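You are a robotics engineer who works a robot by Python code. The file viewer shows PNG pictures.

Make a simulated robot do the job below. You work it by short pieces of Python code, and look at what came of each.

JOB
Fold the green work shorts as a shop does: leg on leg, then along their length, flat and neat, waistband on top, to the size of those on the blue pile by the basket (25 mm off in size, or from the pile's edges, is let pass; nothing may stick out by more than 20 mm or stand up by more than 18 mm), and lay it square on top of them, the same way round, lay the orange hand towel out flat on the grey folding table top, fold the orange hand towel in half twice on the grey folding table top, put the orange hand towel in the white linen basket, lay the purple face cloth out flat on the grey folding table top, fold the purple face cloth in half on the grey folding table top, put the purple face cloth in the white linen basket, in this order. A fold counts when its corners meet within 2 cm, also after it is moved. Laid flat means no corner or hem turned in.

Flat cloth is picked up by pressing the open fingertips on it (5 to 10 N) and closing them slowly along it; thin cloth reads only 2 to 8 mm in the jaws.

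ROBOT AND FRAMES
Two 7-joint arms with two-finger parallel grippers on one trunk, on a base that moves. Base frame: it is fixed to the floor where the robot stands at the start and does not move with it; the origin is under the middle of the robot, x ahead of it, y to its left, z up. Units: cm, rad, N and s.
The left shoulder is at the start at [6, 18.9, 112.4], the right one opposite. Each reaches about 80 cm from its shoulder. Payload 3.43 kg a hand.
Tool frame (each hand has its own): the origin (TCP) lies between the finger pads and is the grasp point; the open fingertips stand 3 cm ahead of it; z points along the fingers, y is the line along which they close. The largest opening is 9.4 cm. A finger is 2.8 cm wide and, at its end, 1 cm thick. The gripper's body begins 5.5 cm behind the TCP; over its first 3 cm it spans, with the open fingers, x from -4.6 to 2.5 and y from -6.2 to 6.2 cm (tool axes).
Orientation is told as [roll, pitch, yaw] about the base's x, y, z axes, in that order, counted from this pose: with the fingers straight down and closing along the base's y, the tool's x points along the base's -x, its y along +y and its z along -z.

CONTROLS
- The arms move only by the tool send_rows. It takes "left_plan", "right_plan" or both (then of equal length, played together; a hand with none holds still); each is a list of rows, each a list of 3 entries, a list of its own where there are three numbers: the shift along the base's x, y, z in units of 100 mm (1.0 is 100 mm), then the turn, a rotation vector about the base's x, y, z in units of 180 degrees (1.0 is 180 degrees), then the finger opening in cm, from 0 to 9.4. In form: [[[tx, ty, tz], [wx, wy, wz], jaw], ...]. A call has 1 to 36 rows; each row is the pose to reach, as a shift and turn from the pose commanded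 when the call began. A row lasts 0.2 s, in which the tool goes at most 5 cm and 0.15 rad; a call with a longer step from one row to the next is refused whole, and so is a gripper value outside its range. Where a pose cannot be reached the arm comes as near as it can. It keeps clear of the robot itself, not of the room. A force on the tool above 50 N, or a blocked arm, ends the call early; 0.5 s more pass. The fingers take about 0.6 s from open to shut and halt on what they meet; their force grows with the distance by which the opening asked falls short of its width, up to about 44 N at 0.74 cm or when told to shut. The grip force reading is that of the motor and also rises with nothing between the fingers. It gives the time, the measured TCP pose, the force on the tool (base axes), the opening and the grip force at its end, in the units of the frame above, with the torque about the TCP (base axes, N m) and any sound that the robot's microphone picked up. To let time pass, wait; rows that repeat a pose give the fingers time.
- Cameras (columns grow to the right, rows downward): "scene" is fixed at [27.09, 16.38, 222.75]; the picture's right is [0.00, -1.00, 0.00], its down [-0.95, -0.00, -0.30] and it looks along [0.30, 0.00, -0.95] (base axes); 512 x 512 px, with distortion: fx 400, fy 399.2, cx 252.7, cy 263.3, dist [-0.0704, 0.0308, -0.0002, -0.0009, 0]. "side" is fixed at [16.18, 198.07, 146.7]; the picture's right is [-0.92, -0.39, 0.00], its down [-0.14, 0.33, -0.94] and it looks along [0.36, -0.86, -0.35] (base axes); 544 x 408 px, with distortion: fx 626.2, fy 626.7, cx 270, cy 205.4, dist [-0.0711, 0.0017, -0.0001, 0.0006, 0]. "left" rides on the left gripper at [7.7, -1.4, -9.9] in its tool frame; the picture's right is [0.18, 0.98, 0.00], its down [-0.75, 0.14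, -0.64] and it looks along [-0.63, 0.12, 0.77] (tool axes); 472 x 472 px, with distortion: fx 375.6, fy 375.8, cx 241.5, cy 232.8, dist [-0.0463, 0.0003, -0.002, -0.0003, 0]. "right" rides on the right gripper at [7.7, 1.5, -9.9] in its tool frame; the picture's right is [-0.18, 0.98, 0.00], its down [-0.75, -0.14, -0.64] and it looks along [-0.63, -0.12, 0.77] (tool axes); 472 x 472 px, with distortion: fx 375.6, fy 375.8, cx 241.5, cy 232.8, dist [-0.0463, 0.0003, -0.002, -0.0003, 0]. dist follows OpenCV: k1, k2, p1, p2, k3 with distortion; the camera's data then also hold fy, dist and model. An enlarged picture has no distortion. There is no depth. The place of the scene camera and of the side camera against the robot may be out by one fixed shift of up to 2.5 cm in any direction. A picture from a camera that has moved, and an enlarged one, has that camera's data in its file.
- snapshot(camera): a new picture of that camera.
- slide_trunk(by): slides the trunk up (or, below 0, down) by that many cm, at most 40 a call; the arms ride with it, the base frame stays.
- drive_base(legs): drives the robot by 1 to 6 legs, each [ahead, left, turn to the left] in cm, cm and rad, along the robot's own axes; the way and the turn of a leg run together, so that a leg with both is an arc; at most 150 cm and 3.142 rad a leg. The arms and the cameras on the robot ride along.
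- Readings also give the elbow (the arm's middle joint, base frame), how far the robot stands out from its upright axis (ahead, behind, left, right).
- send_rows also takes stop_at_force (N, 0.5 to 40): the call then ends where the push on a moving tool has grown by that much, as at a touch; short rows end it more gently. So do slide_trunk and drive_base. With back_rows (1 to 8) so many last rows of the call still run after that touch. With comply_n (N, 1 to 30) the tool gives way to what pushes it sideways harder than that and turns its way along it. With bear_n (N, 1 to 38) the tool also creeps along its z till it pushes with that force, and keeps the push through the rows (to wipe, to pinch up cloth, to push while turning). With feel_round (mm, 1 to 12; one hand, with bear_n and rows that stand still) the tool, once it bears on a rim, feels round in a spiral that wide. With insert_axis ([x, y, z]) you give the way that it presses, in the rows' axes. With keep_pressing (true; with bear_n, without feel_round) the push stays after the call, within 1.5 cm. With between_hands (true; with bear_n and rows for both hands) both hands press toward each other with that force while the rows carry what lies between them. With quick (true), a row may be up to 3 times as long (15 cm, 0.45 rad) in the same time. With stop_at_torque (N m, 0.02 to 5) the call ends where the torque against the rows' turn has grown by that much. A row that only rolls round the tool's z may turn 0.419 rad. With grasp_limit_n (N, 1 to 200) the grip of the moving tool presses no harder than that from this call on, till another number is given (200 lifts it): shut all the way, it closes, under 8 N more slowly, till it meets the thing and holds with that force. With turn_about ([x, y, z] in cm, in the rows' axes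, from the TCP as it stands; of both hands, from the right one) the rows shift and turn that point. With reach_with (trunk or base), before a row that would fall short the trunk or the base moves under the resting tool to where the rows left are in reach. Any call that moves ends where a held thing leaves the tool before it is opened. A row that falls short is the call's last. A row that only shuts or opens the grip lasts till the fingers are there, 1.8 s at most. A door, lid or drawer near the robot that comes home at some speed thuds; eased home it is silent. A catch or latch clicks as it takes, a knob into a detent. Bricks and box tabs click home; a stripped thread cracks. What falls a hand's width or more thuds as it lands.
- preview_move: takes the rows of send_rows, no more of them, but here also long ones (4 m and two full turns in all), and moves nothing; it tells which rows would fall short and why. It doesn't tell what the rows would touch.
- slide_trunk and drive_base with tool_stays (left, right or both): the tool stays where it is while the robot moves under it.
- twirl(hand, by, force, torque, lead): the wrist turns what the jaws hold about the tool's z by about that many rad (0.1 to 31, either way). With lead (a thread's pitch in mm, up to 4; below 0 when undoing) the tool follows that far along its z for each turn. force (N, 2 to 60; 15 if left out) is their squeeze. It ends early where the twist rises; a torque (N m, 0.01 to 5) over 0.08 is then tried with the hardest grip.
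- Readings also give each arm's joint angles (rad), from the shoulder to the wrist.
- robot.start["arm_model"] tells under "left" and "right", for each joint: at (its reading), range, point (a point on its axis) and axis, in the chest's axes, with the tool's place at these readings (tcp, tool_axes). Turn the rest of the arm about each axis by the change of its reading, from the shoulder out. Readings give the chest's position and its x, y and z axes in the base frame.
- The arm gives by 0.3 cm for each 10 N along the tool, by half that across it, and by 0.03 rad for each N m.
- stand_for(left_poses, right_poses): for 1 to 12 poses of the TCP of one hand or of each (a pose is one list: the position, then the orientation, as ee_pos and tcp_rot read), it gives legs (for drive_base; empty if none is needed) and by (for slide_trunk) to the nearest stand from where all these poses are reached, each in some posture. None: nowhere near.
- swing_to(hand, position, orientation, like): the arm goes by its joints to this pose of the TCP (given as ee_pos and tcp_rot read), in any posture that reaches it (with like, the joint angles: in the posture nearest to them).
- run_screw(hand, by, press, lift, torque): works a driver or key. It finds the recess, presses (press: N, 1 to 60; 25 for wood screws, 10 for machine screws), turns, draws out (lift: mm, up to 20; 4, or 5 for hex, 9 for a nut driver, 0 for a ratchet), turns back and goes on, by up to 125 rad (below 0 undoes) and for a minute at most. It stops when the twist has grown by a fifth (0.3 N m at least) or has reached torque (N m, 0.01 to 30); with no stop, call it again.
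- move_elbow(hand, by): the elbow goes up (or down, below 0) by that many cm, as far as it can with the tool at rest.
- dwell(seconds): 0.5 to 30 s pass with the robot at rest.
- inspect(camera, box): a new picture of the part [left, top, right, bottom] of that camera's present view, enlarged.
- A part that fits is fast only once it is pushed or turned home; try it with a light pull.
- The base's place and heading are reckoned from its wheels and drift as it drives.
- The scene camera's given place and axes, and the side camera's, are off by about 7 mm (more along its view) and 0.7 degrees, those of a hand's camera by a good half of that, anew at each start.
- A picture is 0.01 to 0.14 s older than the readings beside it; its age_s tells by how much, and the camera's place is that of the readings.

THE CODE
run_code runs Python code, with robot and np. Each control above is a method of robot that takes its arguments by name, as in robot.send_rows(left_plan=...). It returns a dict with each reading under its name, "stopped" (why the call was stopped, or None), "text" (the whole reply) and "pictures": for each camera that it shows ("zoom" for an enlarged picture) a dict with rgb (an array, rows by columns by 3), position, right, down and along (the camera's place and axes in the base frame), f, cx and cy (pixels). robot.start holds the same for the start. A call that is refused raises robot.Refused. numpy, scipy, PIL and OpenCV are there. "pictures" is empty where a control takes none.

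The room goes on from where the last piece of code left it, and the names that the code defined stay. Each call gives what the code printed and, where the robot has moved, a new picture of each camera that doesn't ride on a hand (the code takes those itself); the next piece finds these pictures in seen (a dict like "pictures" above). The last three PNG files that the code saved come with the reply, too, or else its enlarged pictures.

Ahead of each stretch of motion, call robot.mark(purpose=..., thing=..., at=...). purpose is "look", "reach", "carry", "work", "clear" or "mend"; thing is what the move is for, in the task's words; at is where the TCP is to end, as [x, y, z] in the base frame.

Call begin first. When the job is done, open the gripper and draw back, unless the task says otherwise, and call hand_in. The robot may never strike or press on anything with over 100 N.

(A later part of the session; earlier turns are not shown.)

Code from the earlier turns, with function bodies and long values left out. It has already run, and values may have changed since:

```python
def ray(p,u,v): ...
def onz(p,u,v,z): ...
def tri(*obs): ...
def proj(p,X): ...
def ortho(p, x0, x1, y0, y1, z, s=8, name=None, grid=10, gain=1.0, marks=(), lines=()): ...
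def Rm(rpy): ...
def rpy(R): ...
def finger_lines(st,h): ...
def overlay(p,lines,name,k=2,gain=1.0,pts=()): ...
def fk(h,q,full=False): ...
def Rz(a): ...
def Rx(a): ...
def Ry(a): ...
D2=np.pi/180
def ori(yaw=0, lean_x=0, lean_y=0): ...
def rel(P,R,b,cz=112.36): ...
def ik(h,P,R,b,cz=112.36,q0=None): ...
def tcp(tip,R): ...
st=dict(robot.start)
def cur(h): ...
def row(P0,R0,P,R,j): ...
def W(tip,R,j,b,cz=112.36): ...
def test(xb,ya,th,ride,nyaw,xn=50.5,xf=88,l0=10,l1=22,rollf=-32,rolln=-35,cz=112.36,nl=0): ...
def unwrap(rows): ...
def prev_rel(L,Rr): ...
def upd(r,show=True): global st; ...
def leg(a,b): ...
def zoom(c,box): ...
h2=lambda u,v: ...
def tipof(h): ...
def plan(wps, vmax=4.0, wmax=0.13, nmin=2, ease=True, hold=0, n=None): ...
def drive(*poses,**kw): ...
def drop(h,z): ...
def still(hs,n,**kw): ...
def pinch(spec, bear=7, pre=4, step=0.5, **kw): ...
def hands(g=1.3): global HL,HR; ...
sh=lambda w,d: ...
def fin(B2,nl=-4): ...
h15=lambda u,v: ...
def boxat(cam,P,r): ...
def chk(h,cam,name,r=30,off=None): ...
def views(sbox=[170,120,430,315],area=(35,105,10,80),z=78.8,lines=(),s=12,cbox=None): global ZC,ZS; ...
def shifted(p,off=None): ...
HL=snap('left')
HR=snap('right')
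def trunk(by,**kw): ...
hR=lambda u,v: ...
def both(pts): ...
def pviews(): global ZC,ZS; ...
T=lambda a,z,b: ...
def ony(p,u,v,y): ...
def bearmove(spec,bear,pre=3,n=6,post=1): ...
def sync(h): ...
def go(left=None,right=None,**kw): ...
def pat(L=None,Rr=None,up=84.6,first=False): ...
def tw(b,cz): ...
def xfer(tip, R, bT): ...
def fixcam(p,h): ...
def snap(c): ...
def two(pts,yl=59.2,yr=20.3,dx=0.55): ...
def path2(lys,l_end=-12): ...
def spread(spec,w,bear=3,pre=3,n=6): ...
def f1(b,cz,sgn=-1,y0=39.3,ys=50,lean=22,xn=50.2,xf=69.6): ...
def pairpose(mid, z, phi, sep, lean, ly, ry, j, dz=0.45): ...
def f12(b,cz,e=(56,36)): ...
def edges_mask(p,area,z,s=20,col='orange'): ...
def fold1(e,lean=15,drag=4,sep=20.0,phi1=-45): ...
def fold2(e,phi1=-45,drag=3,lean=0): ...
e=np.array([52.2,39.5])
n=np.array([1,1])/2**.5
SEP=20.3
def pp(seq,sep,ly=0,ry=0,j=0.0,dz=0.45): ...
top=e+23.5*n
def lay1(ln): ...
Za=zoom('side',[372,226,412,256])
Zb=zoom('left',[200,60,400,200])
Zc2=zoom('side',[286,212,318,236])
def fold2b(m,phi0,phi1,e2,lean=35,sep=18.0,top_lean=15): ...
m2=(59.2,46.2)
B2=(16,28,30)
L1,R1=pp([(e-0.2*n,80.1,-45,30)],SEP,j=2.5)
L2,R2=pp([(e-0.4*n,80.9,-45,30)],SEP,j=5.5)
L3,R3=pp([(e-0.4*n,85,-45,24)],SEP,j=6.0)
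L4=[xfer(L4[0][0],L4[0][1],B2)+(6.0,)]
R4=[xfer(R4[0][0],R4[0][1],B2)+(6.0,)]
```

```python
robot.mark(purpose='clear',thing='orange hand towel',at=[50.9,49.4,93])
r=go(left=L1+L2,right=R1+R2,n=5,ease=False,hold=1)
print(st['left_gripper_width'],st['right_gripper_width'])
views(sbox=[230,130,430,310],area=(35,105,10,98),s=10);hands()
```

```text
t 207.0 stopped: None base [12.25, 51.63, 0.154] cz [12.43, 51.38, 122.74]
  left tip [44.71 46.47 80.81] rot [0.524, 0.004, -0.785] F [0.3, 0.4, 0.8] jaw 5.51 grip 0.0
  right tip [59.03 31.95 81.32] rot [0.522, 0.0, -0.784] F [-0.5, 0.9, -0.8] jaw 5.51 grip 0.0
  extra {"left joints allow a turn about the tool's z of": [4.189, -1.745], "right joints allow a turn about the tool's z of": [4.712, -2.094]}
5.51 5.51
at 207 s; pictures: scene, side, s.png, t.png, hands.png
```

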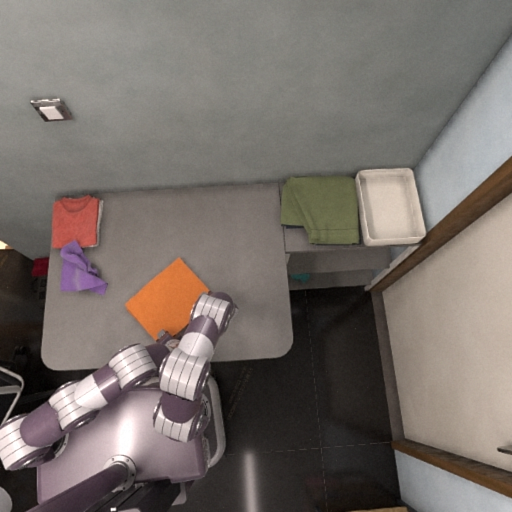

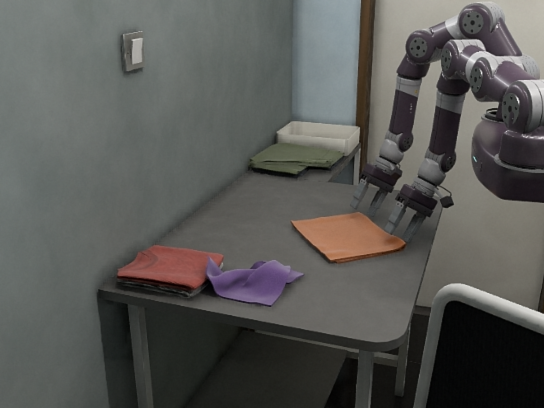

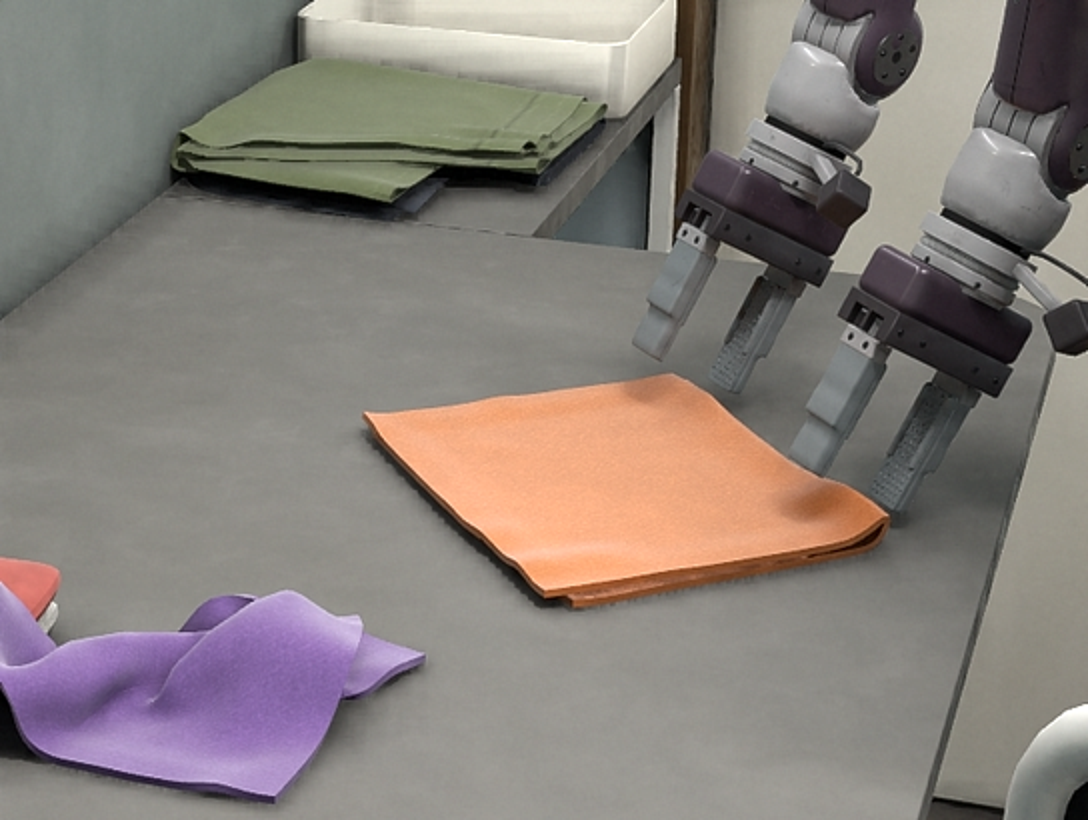

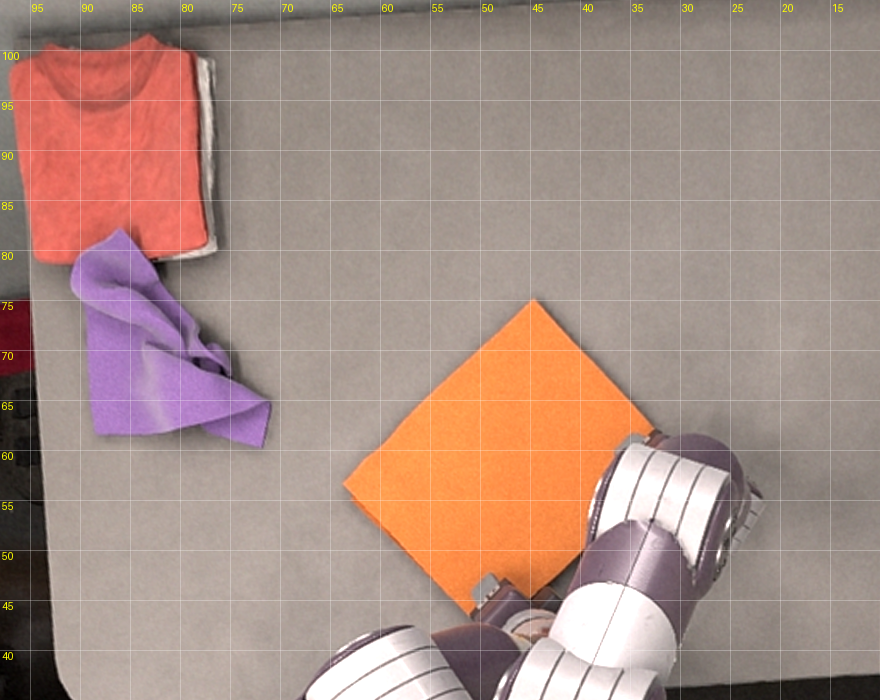

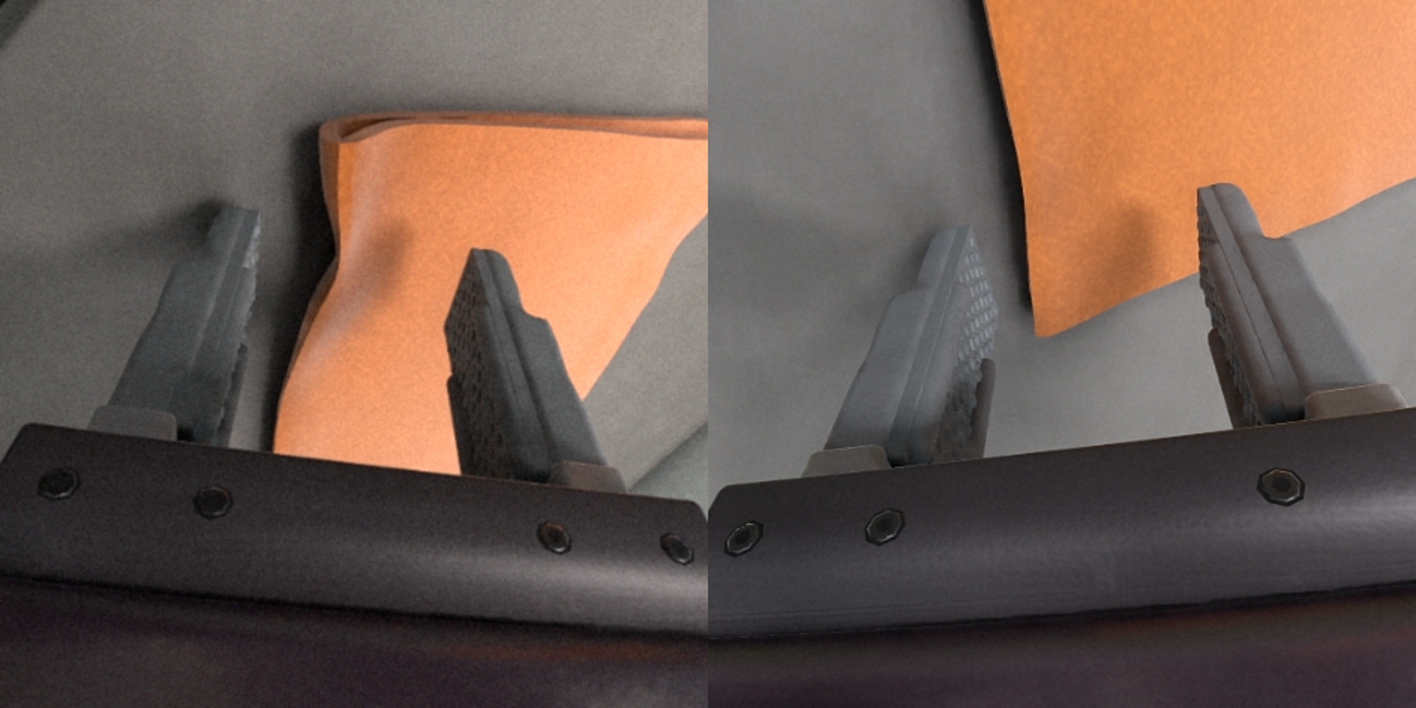

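```python
print('fold ends told',onz(HL,*h15(340,140),80.0),onz(HR,*hR(1038,337),80.0))
r=go(left=L3+L4,right=R3+R4,vmax=3.2)
robot.mark(purpose='reach',thing='orange hand towel',at=[52.8,39.8,93])
r=drive(B2)
views(sbox=[230,130,430,310],area=(35,85,15,75),s=14,z=79.2);hands()
```

```text
fold ends told [42.08 48.2  80.  ] [59.93 28.93 80.  ]
t 213.1 stopped: None base [12.25, 51.63, 0.154] cz [12.54, 51.55, 122.79]
  left tip [50.77 49.48 89.93] rot [0.004, 0.005, 0.414] F [0.6, 0.0, 0.2] jaw 6.11 grip 0.1
  right tip [67.34 56.49 90.45] rot [-0.004, 0.007, 0.423] F [-0.2, -0.1, -0.3] jaw 6.11 grip 0.0
  extra {"left joints allow a turn about the tool's z of": [3.84, -1.92], "right joints allow a turn about the tool's z of": [2.967, -2.967]}
t 216.1 stopped: None base [16.67, 27.81, 0.53] cz [16.69, 27.61, 122.74]
  left tip [53.07 39.74 89.93] rot [0.004, 0.003, 0.789] F [0.4, 0.6, -0.1] jaw 6.11 grip 0.0
  right tip [65.85 52.35 90.43] rot [-0.004, 0.005, 0.798] F [-0.3, 0.1, 0.0] jaw 6.11 grip 0.1
at 216 s; pictures: scene, side, s.png, t.png, hands.png
```

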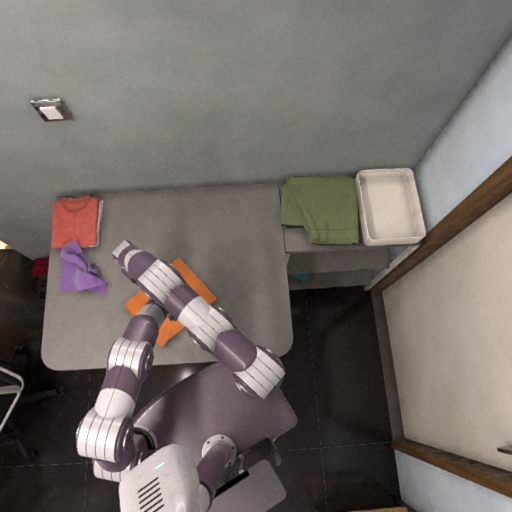

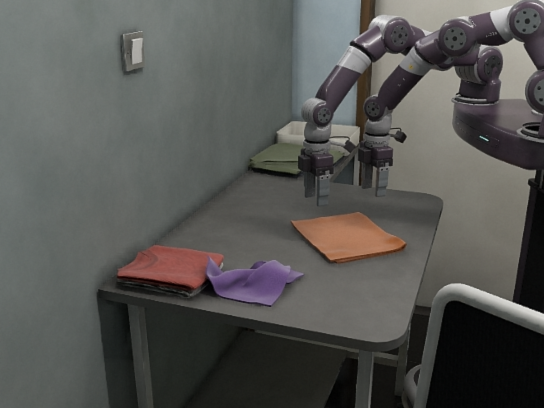

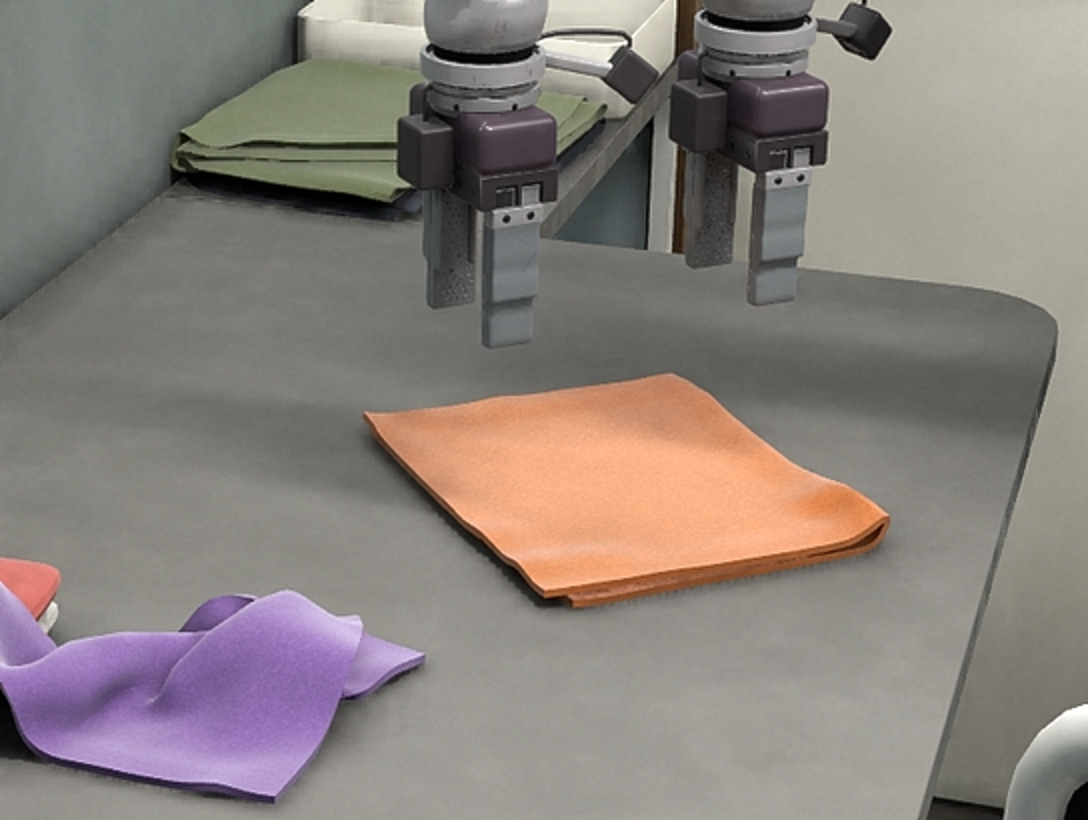

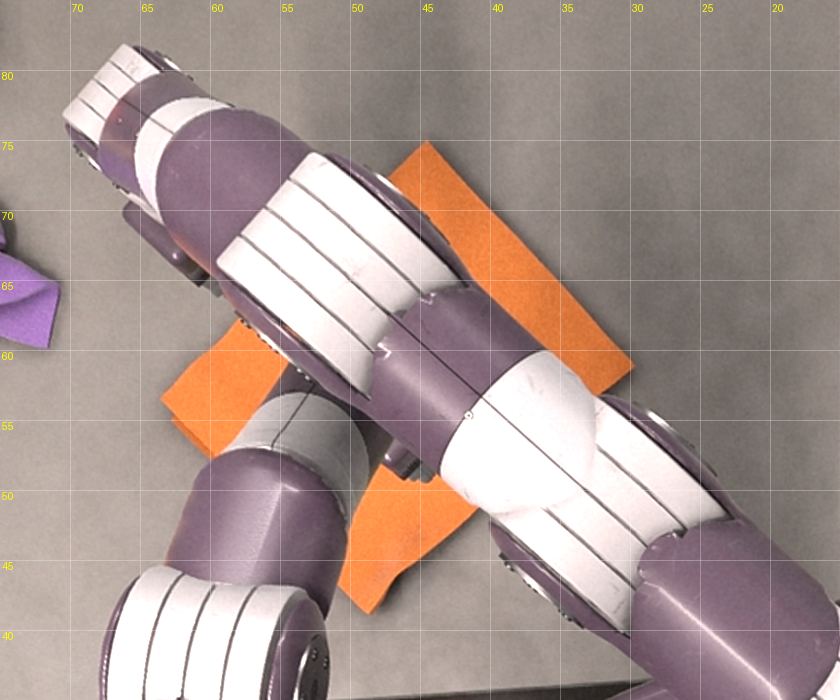

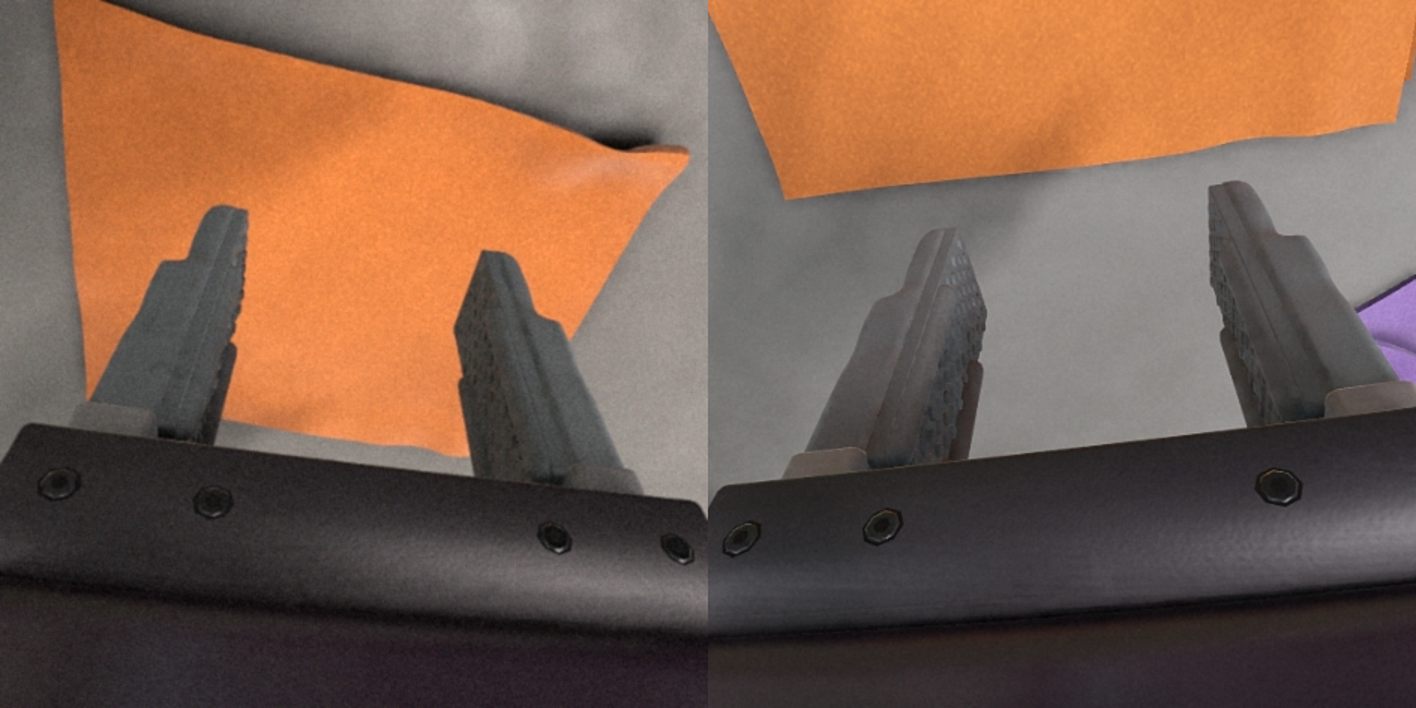

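```python
mv=np.array([-1,1])/2**.5
def nm(p): return np.array([p[:2]@n,p[:2]@mv])
print('hands',nm(tipof('left')),nm(tipof('right')))
for nme,uv,z in [('R',(55,2),79.2),('R',(62,110),79.0),('R',(70,220),79.0),('R',(86,398),79.0),('Lf',(688,155),80.0),('L',(648,210),79.1),('L',(610,275),79.0),('L',(573,340),79.0),('f',(200,34),79.2),('f',(350,70),79.1),('f',(480,100),79.2)]:
    print('left',nme,nm(onz(HL,*h15(*uv),z)))
for nme,uv,z in [('Rc',(785,199),79.9),('R',(752,112),79.45),('R',(709,12),79.45),('Lc',(1396,123),79.45),('L',(1406,80),79.45),('Lb',(1414,78),78.95),('e',(1080,169),79.45)]:
    print('right',nme,nm(onz(HR,*hR(*uv),z)))
for nme,uv in [('Rc',(427,141)),('Rf',(634,366)),('Lc',(161,400)),('Lf',(371,614)),('R',(530,252))]:
    print('cam',nme,nm(np.array([85-uv[1]/14,75-uv[0]/14])))
Zd=zoom('side',[290,130,410,220])
off=np.array([-1.0,0.9,0]);ls=[[q+off for q in l] for h in('left','right') for l in finger_lines(st,h)];overlay(Zd,ls,'b.png',k=2,gain=1.5)
```

```text
hands [65.62 -9.42] [83.58 -9.54]
left R [ 63.   -21.39]
left R [ 67.07 -21.71]
left R [ 72.19 -22.01]
left R [ 84.15 -22.67]
left Lf [63.67  4.13]
left L [66.64  4.27]
left L [70.3  4.2]
left L [74.57  4.11]
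left f [ 63.18 -16.07]
left f [ 63.43 -10.28]
left f [63.51 -4.95]
right Rc [ 84.53 -23.39]
right R [ 80.78 -23.19]
right R [ 77.   -22.96]
right Lc [85.87  3.59]
right L [84.13  3.7 ]
right Lb [84.27  4.28]
right e [ 85.68 -10.  ]
cam Rc [ 84.45 -21.52]
cam Rf [ 62.63 -20.61]
cam Lc [84.8  5. ]
cam Lf [63.39  5.2 ]
cam R [ 73.64 -21.11]
at 216 s; pictures: b.png
```

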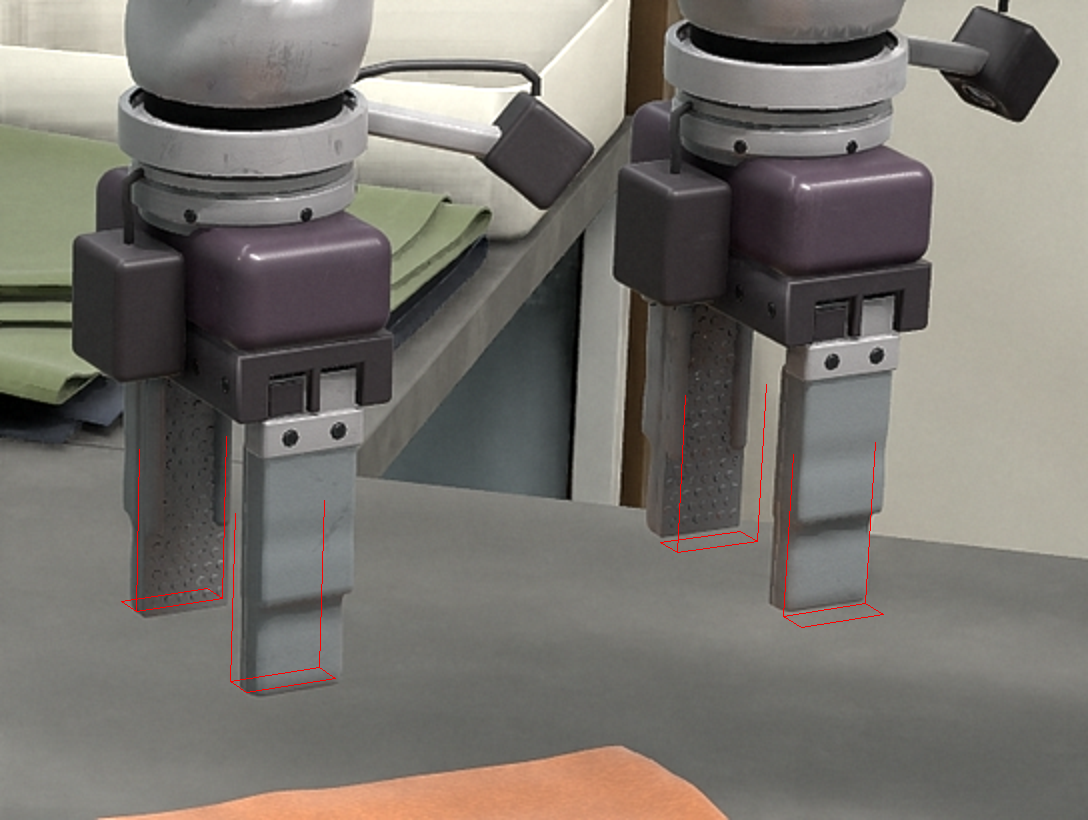

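```python
def NM(a,b,z): return (*(a*n+b*mv),z)
robot.mark(purpose='reach',thing='orange hand towel',at=list(NM(65.6,-8.0,81.6)))
r=go(left=[(NM(65.6,-8.0,79.1),ori(44.2),5.6)],right=[(NM(83.6,-8.65,79.6),ori(44.2),5.6)],vmax=3.0,grasp_limit_n=200)
print(nm(tipof('left')),nm(tipof('right')))
hands()
```

```text
t 217.7 stopped: None base [16.67, 27.81, 0.53] cz [16.67, 27.67, 122.77]
  left tip [51.99 40.77 79.06] rot [0.0, 0.0, 0.772] F [0.5, 0.3, 0.1] jaw 5.51 grip 0.1
  right tip [65.18 53.11 79.63] rot [0.003, 0.0, 0.771] F [-0.1, 0.1, -0.4] jaw 5.51 grip 0.0
  extra {"left joints allow a turn about the tool's z of": [3.84, -2.094], "right joints allow a turn about the tool's z of": [2.793, -2.967]}
[65.59 -7.93] [83.64 -8.54]
at 218 s; pictures: scene, side, hands.png
```

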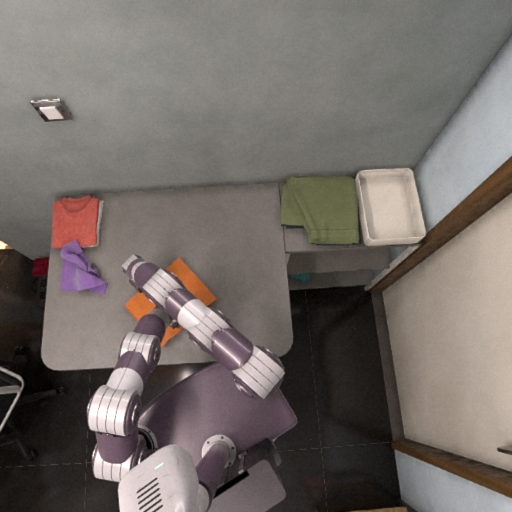

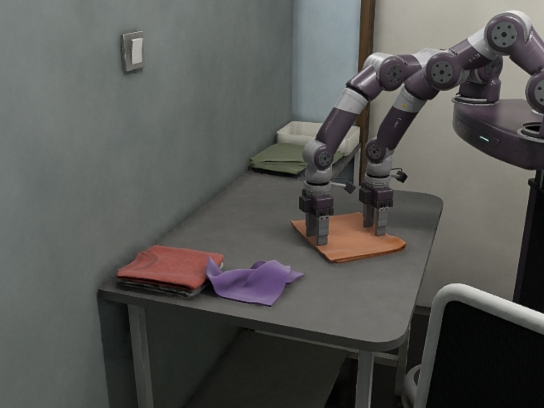

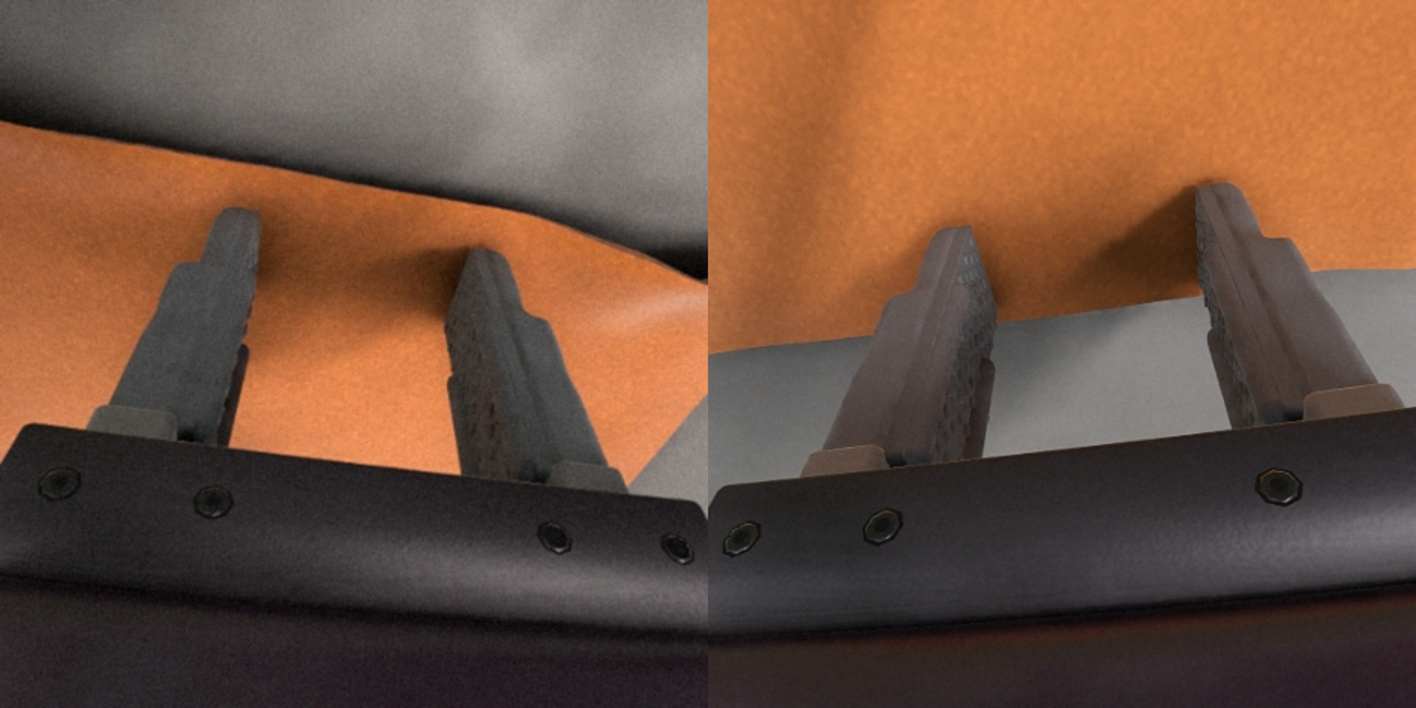

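```python
r=pinch({'left':(0,0,0),'right':(0,0,0)},bear=7.5,pre=4)
print(nm(tipof('left')),nm(tipof('right')))
views(sbox=[275,185,415,290],area=(35,85,15,75),s=14,z=79.2);hands()
```

```text
t 228.3 stopped: None base [16.67, 27.81, 0.53] cz [16.55, 27.6, 122.77]
  left tip [52.05 40.82 78.54] rot [0.0, -0.002, 0.773] F [1.6, 1.9, 7.2] jaw 1.01 grip 43.4
  right tip [65.23 53.06 79.05] rot [-0.004, 0.003, 0.775] F [-0.9, -2.8, 7.8] jaw 0.86 grip 19.7
  extra {'left_mean force': [0.97, 1.43, 6.9], 'right_mean force': [-0.78, -1.93, 7.21], "left joints allow a turn about the tool's z of": [3.84, -2.094], "right joints allow a turn about the tool's z of": [2.793, -2.967]}
[65.68 -7.94] [83.64 -8.61]
at 228 s; pictures: scene, side, s.png, t.png, hands.png
```

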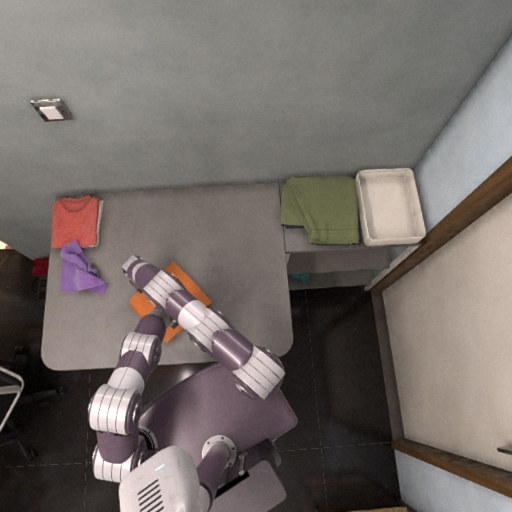

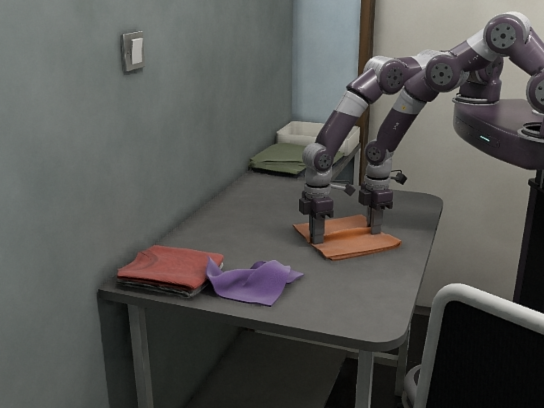

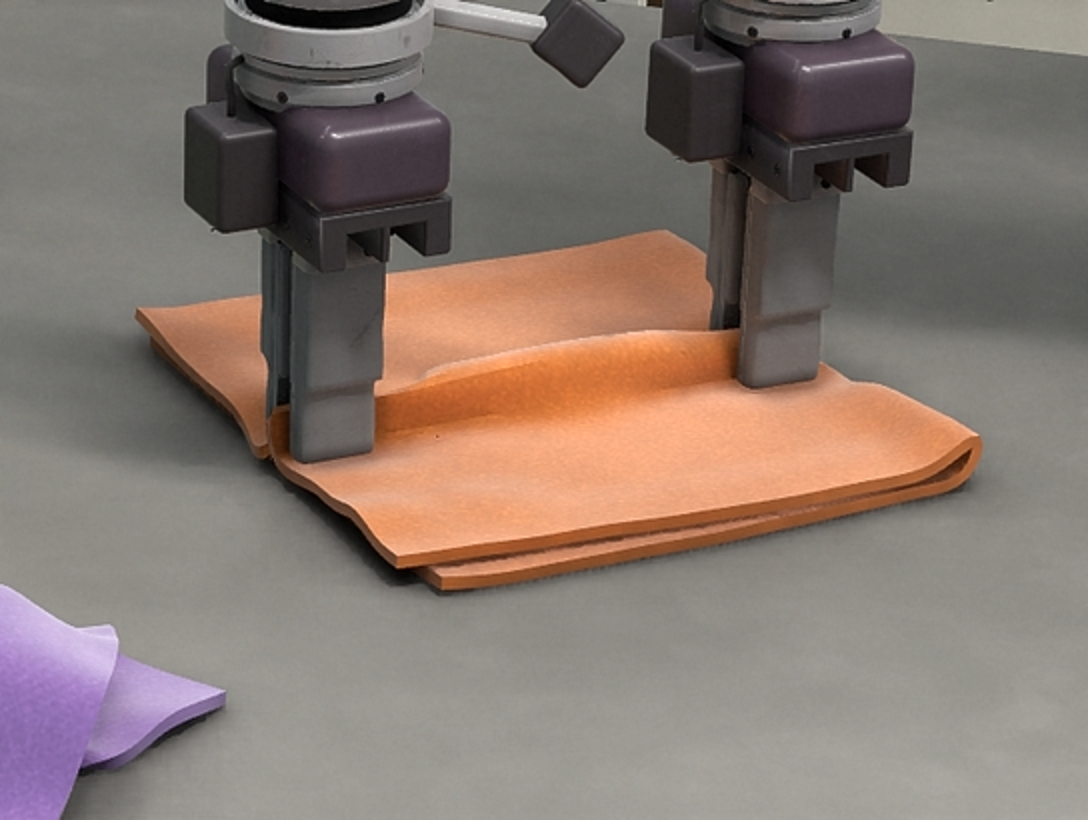

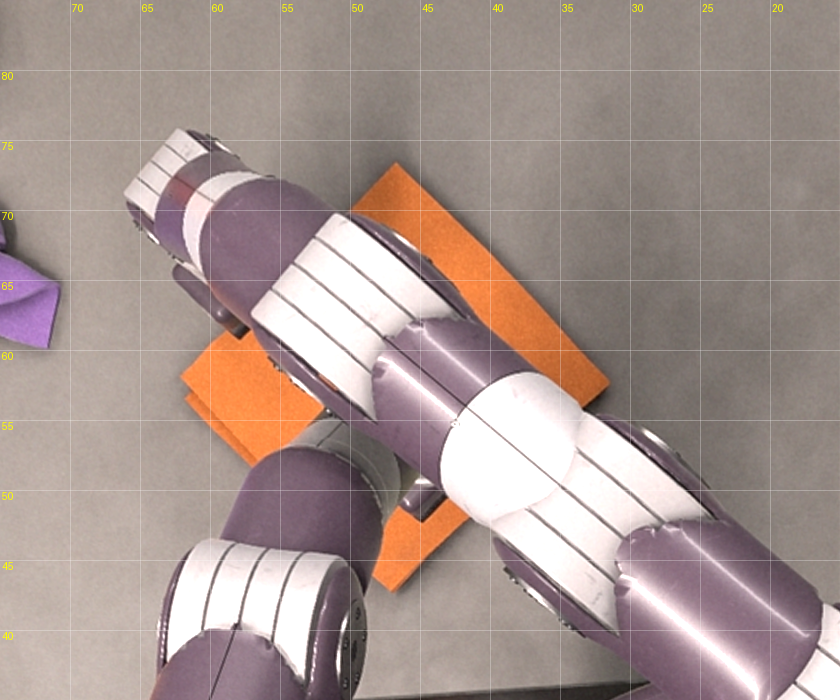

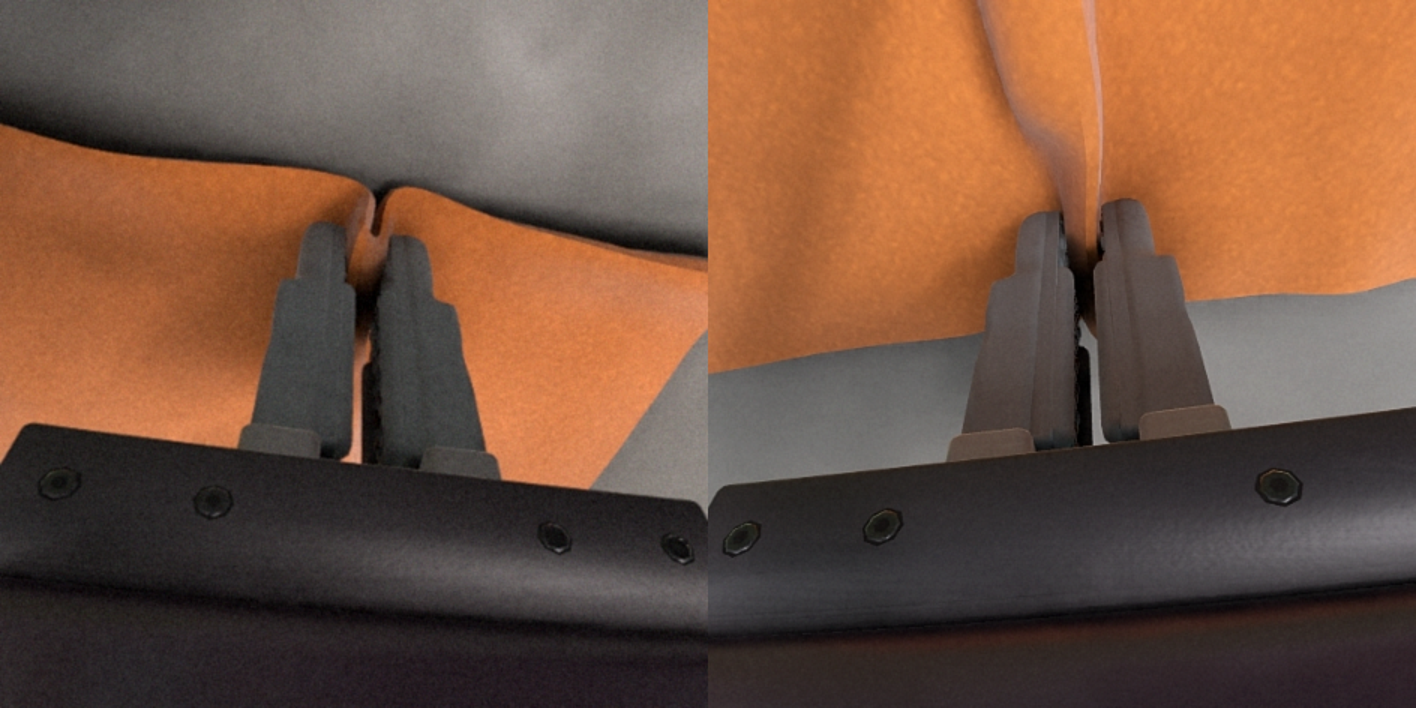

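```python
tl=tipof('left');tr=tipof('right');m0=(tl+tr)[:2]/2;SEP2=np.linalg.norm((tr-tl)[:2]);ph0=np.degrees(np.arctan2(*(tr-tl)[[1,0]]));print(m0,SEP2,ph0)
ph1=-20;n1=np.array([np.cos((ph1+90)*D2),np.sin((ph1+90)*D2)]);e2=np.array([61,30.5]);t2=e2+16.5*n1
dy=44.3-ph0
L,R_=pp([(m0,84,ph0,0),(m0,90.5,ph0-3,1),((m0+t2)/2,93.3,(ph0+ph1)/2+4,7),(t2,93.3,ph1,12)],SEP2,ly=dy,ry=dy,dz=0.5)
def lay2(ln):
    return pp([(t2-s*n1,z,ph1,12+(ln-12)*s/16.5) for s,z in [(3,91.2),(6.5,89),(10.5,85.5),(14,82),(16.5,80.0)]],SEP2,ly=dy,ry=dy,dz=0.5)
b0=tuple(st['robot x, y, heading'])
for ln in (30,35,40,45):
    La,Ra=lay2(ln);print(ln,prev_rel([W(*w,b0,122.77) for w in L+La],[W(*w,b0,122.77) for w in R_+Ra])[:200])
robot.mark(purpose='work',thing='orange hand towel',at=[52.5,33.6,83])
r=go(left=L,right=R_,vmax=2.4,wmax=0.085,hold=1)
views(sbox=[265,150,425,270],area=(35,85,15,75),s=14,z=79.2);hands()
```

```text
[58.64 46.94] 17.979069155706657 42.86613019961635
30 every row is in reach
35 every row is in reach
40 left hand would fall short: row 9 (row 9: the arm would meet the robot's body; short by 0.7 cm and 0.017 rad; the last pose is in reach with the trunk moved by -50.0 cm; with reach_with the robot look
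45 left hand would fall short: row 9 (row 9: the arm would meet the robot's body; short by 1.2 cm and 0.035 rad; the last pose is in reach with the trunk moved by -50.0 cm; with reach_with the robot look
t 233.0 stopped: None base [16.67, 27.81, 0.53] cz [16.72, 27.65, 122.73]
  left tip [58.22 49.07 93.28] rot [0.208, -0.004, -0.321] F [1.5, 0.1, 0.0] jaw 0.86 grip 37.0
  right tip [74.99 42.77 93.81] rot [0.215, -0.005, -0.332] F [-1.5, 0.7, -0.7] jaw 0.83 grip 17.4
  extra {"left joints allow a turn about the tool's z of": [2.967, -3.142], "right joints allow a turn about the tool's z of": [2.269, -3.491]}
at 234 s; pictures: scene, side, s.png, t.png, hands.png
```

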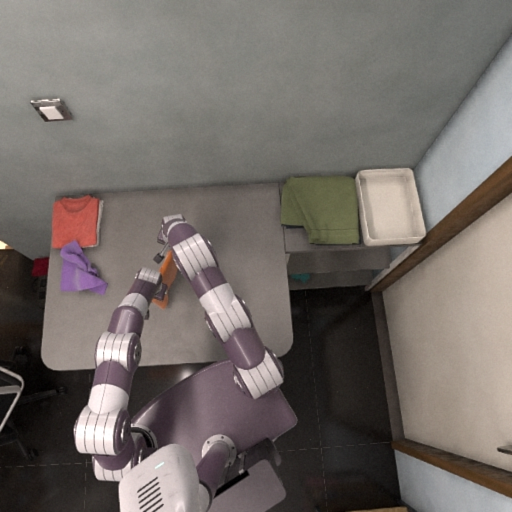

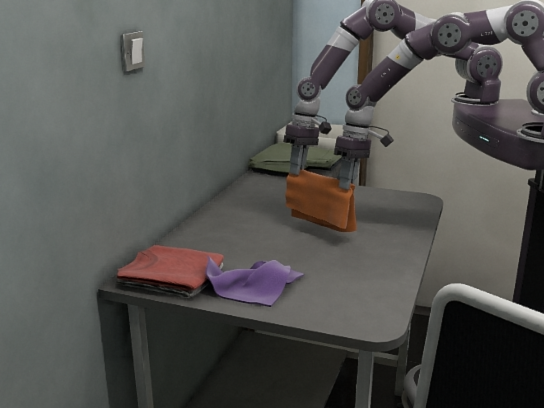

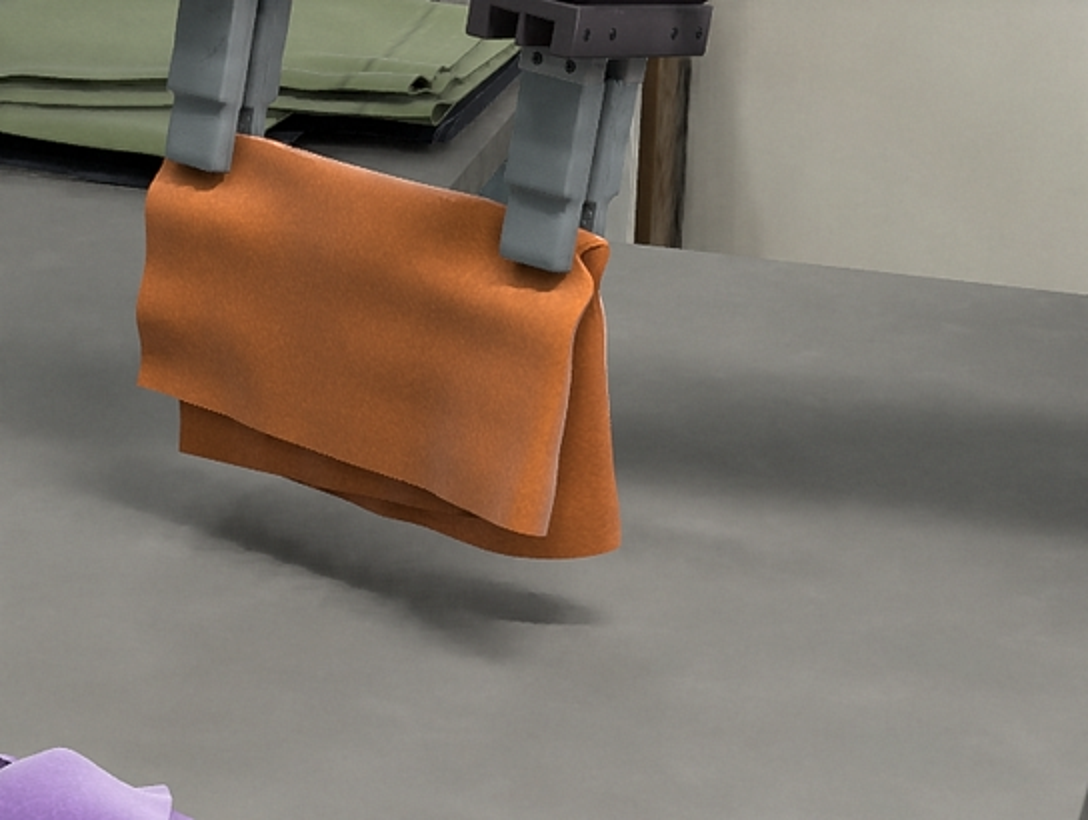

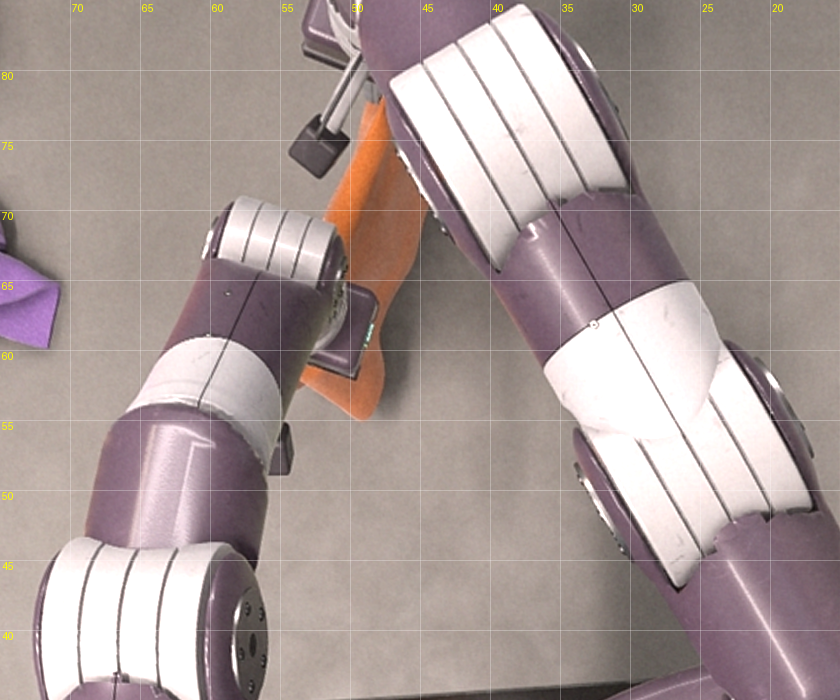

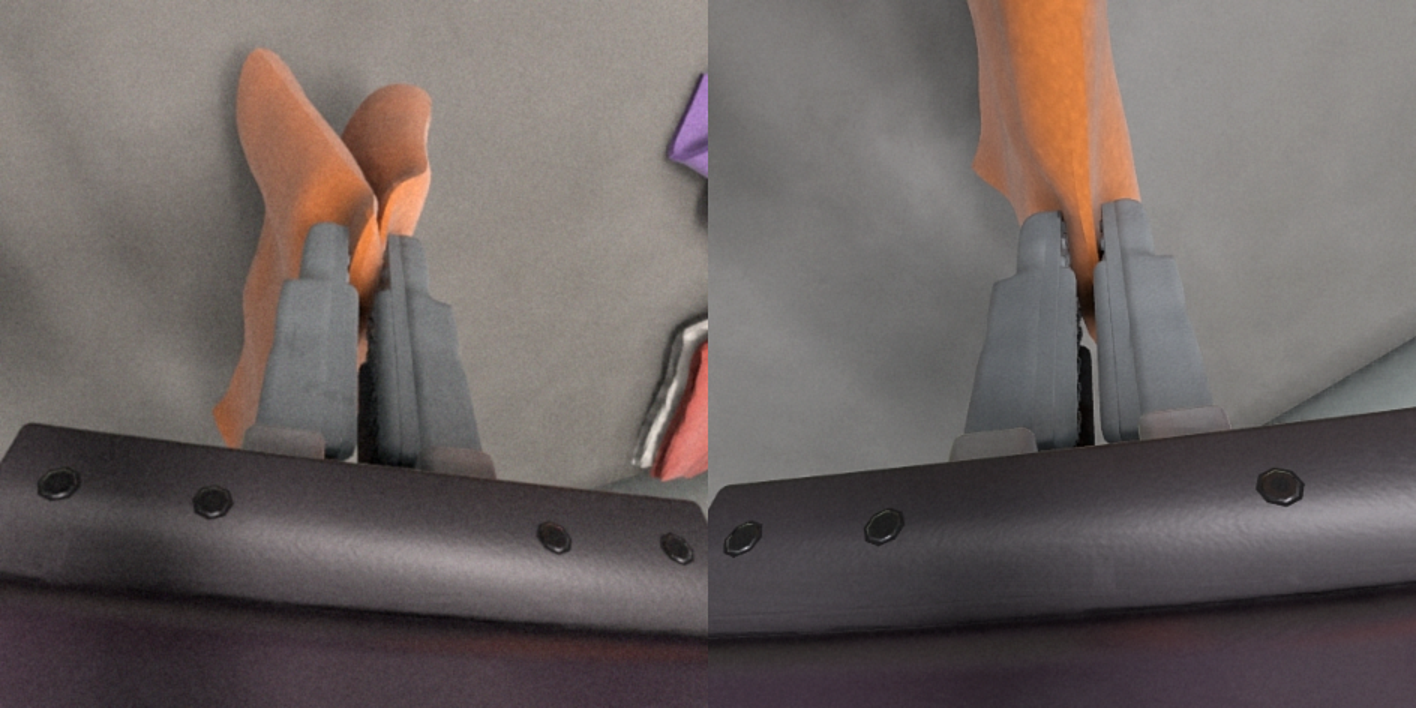

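```python
Za=zoom('side',[278,190,338,235]);overlay(Za,[],'a.png',k=2,gain=2.0)
Zb=zoom('right',[120,0,330,200]);overlay(Zb,[],'b.png',k=2,gain=1.3)
```

```text
at 235 s; pictures: a.png, b.png
```

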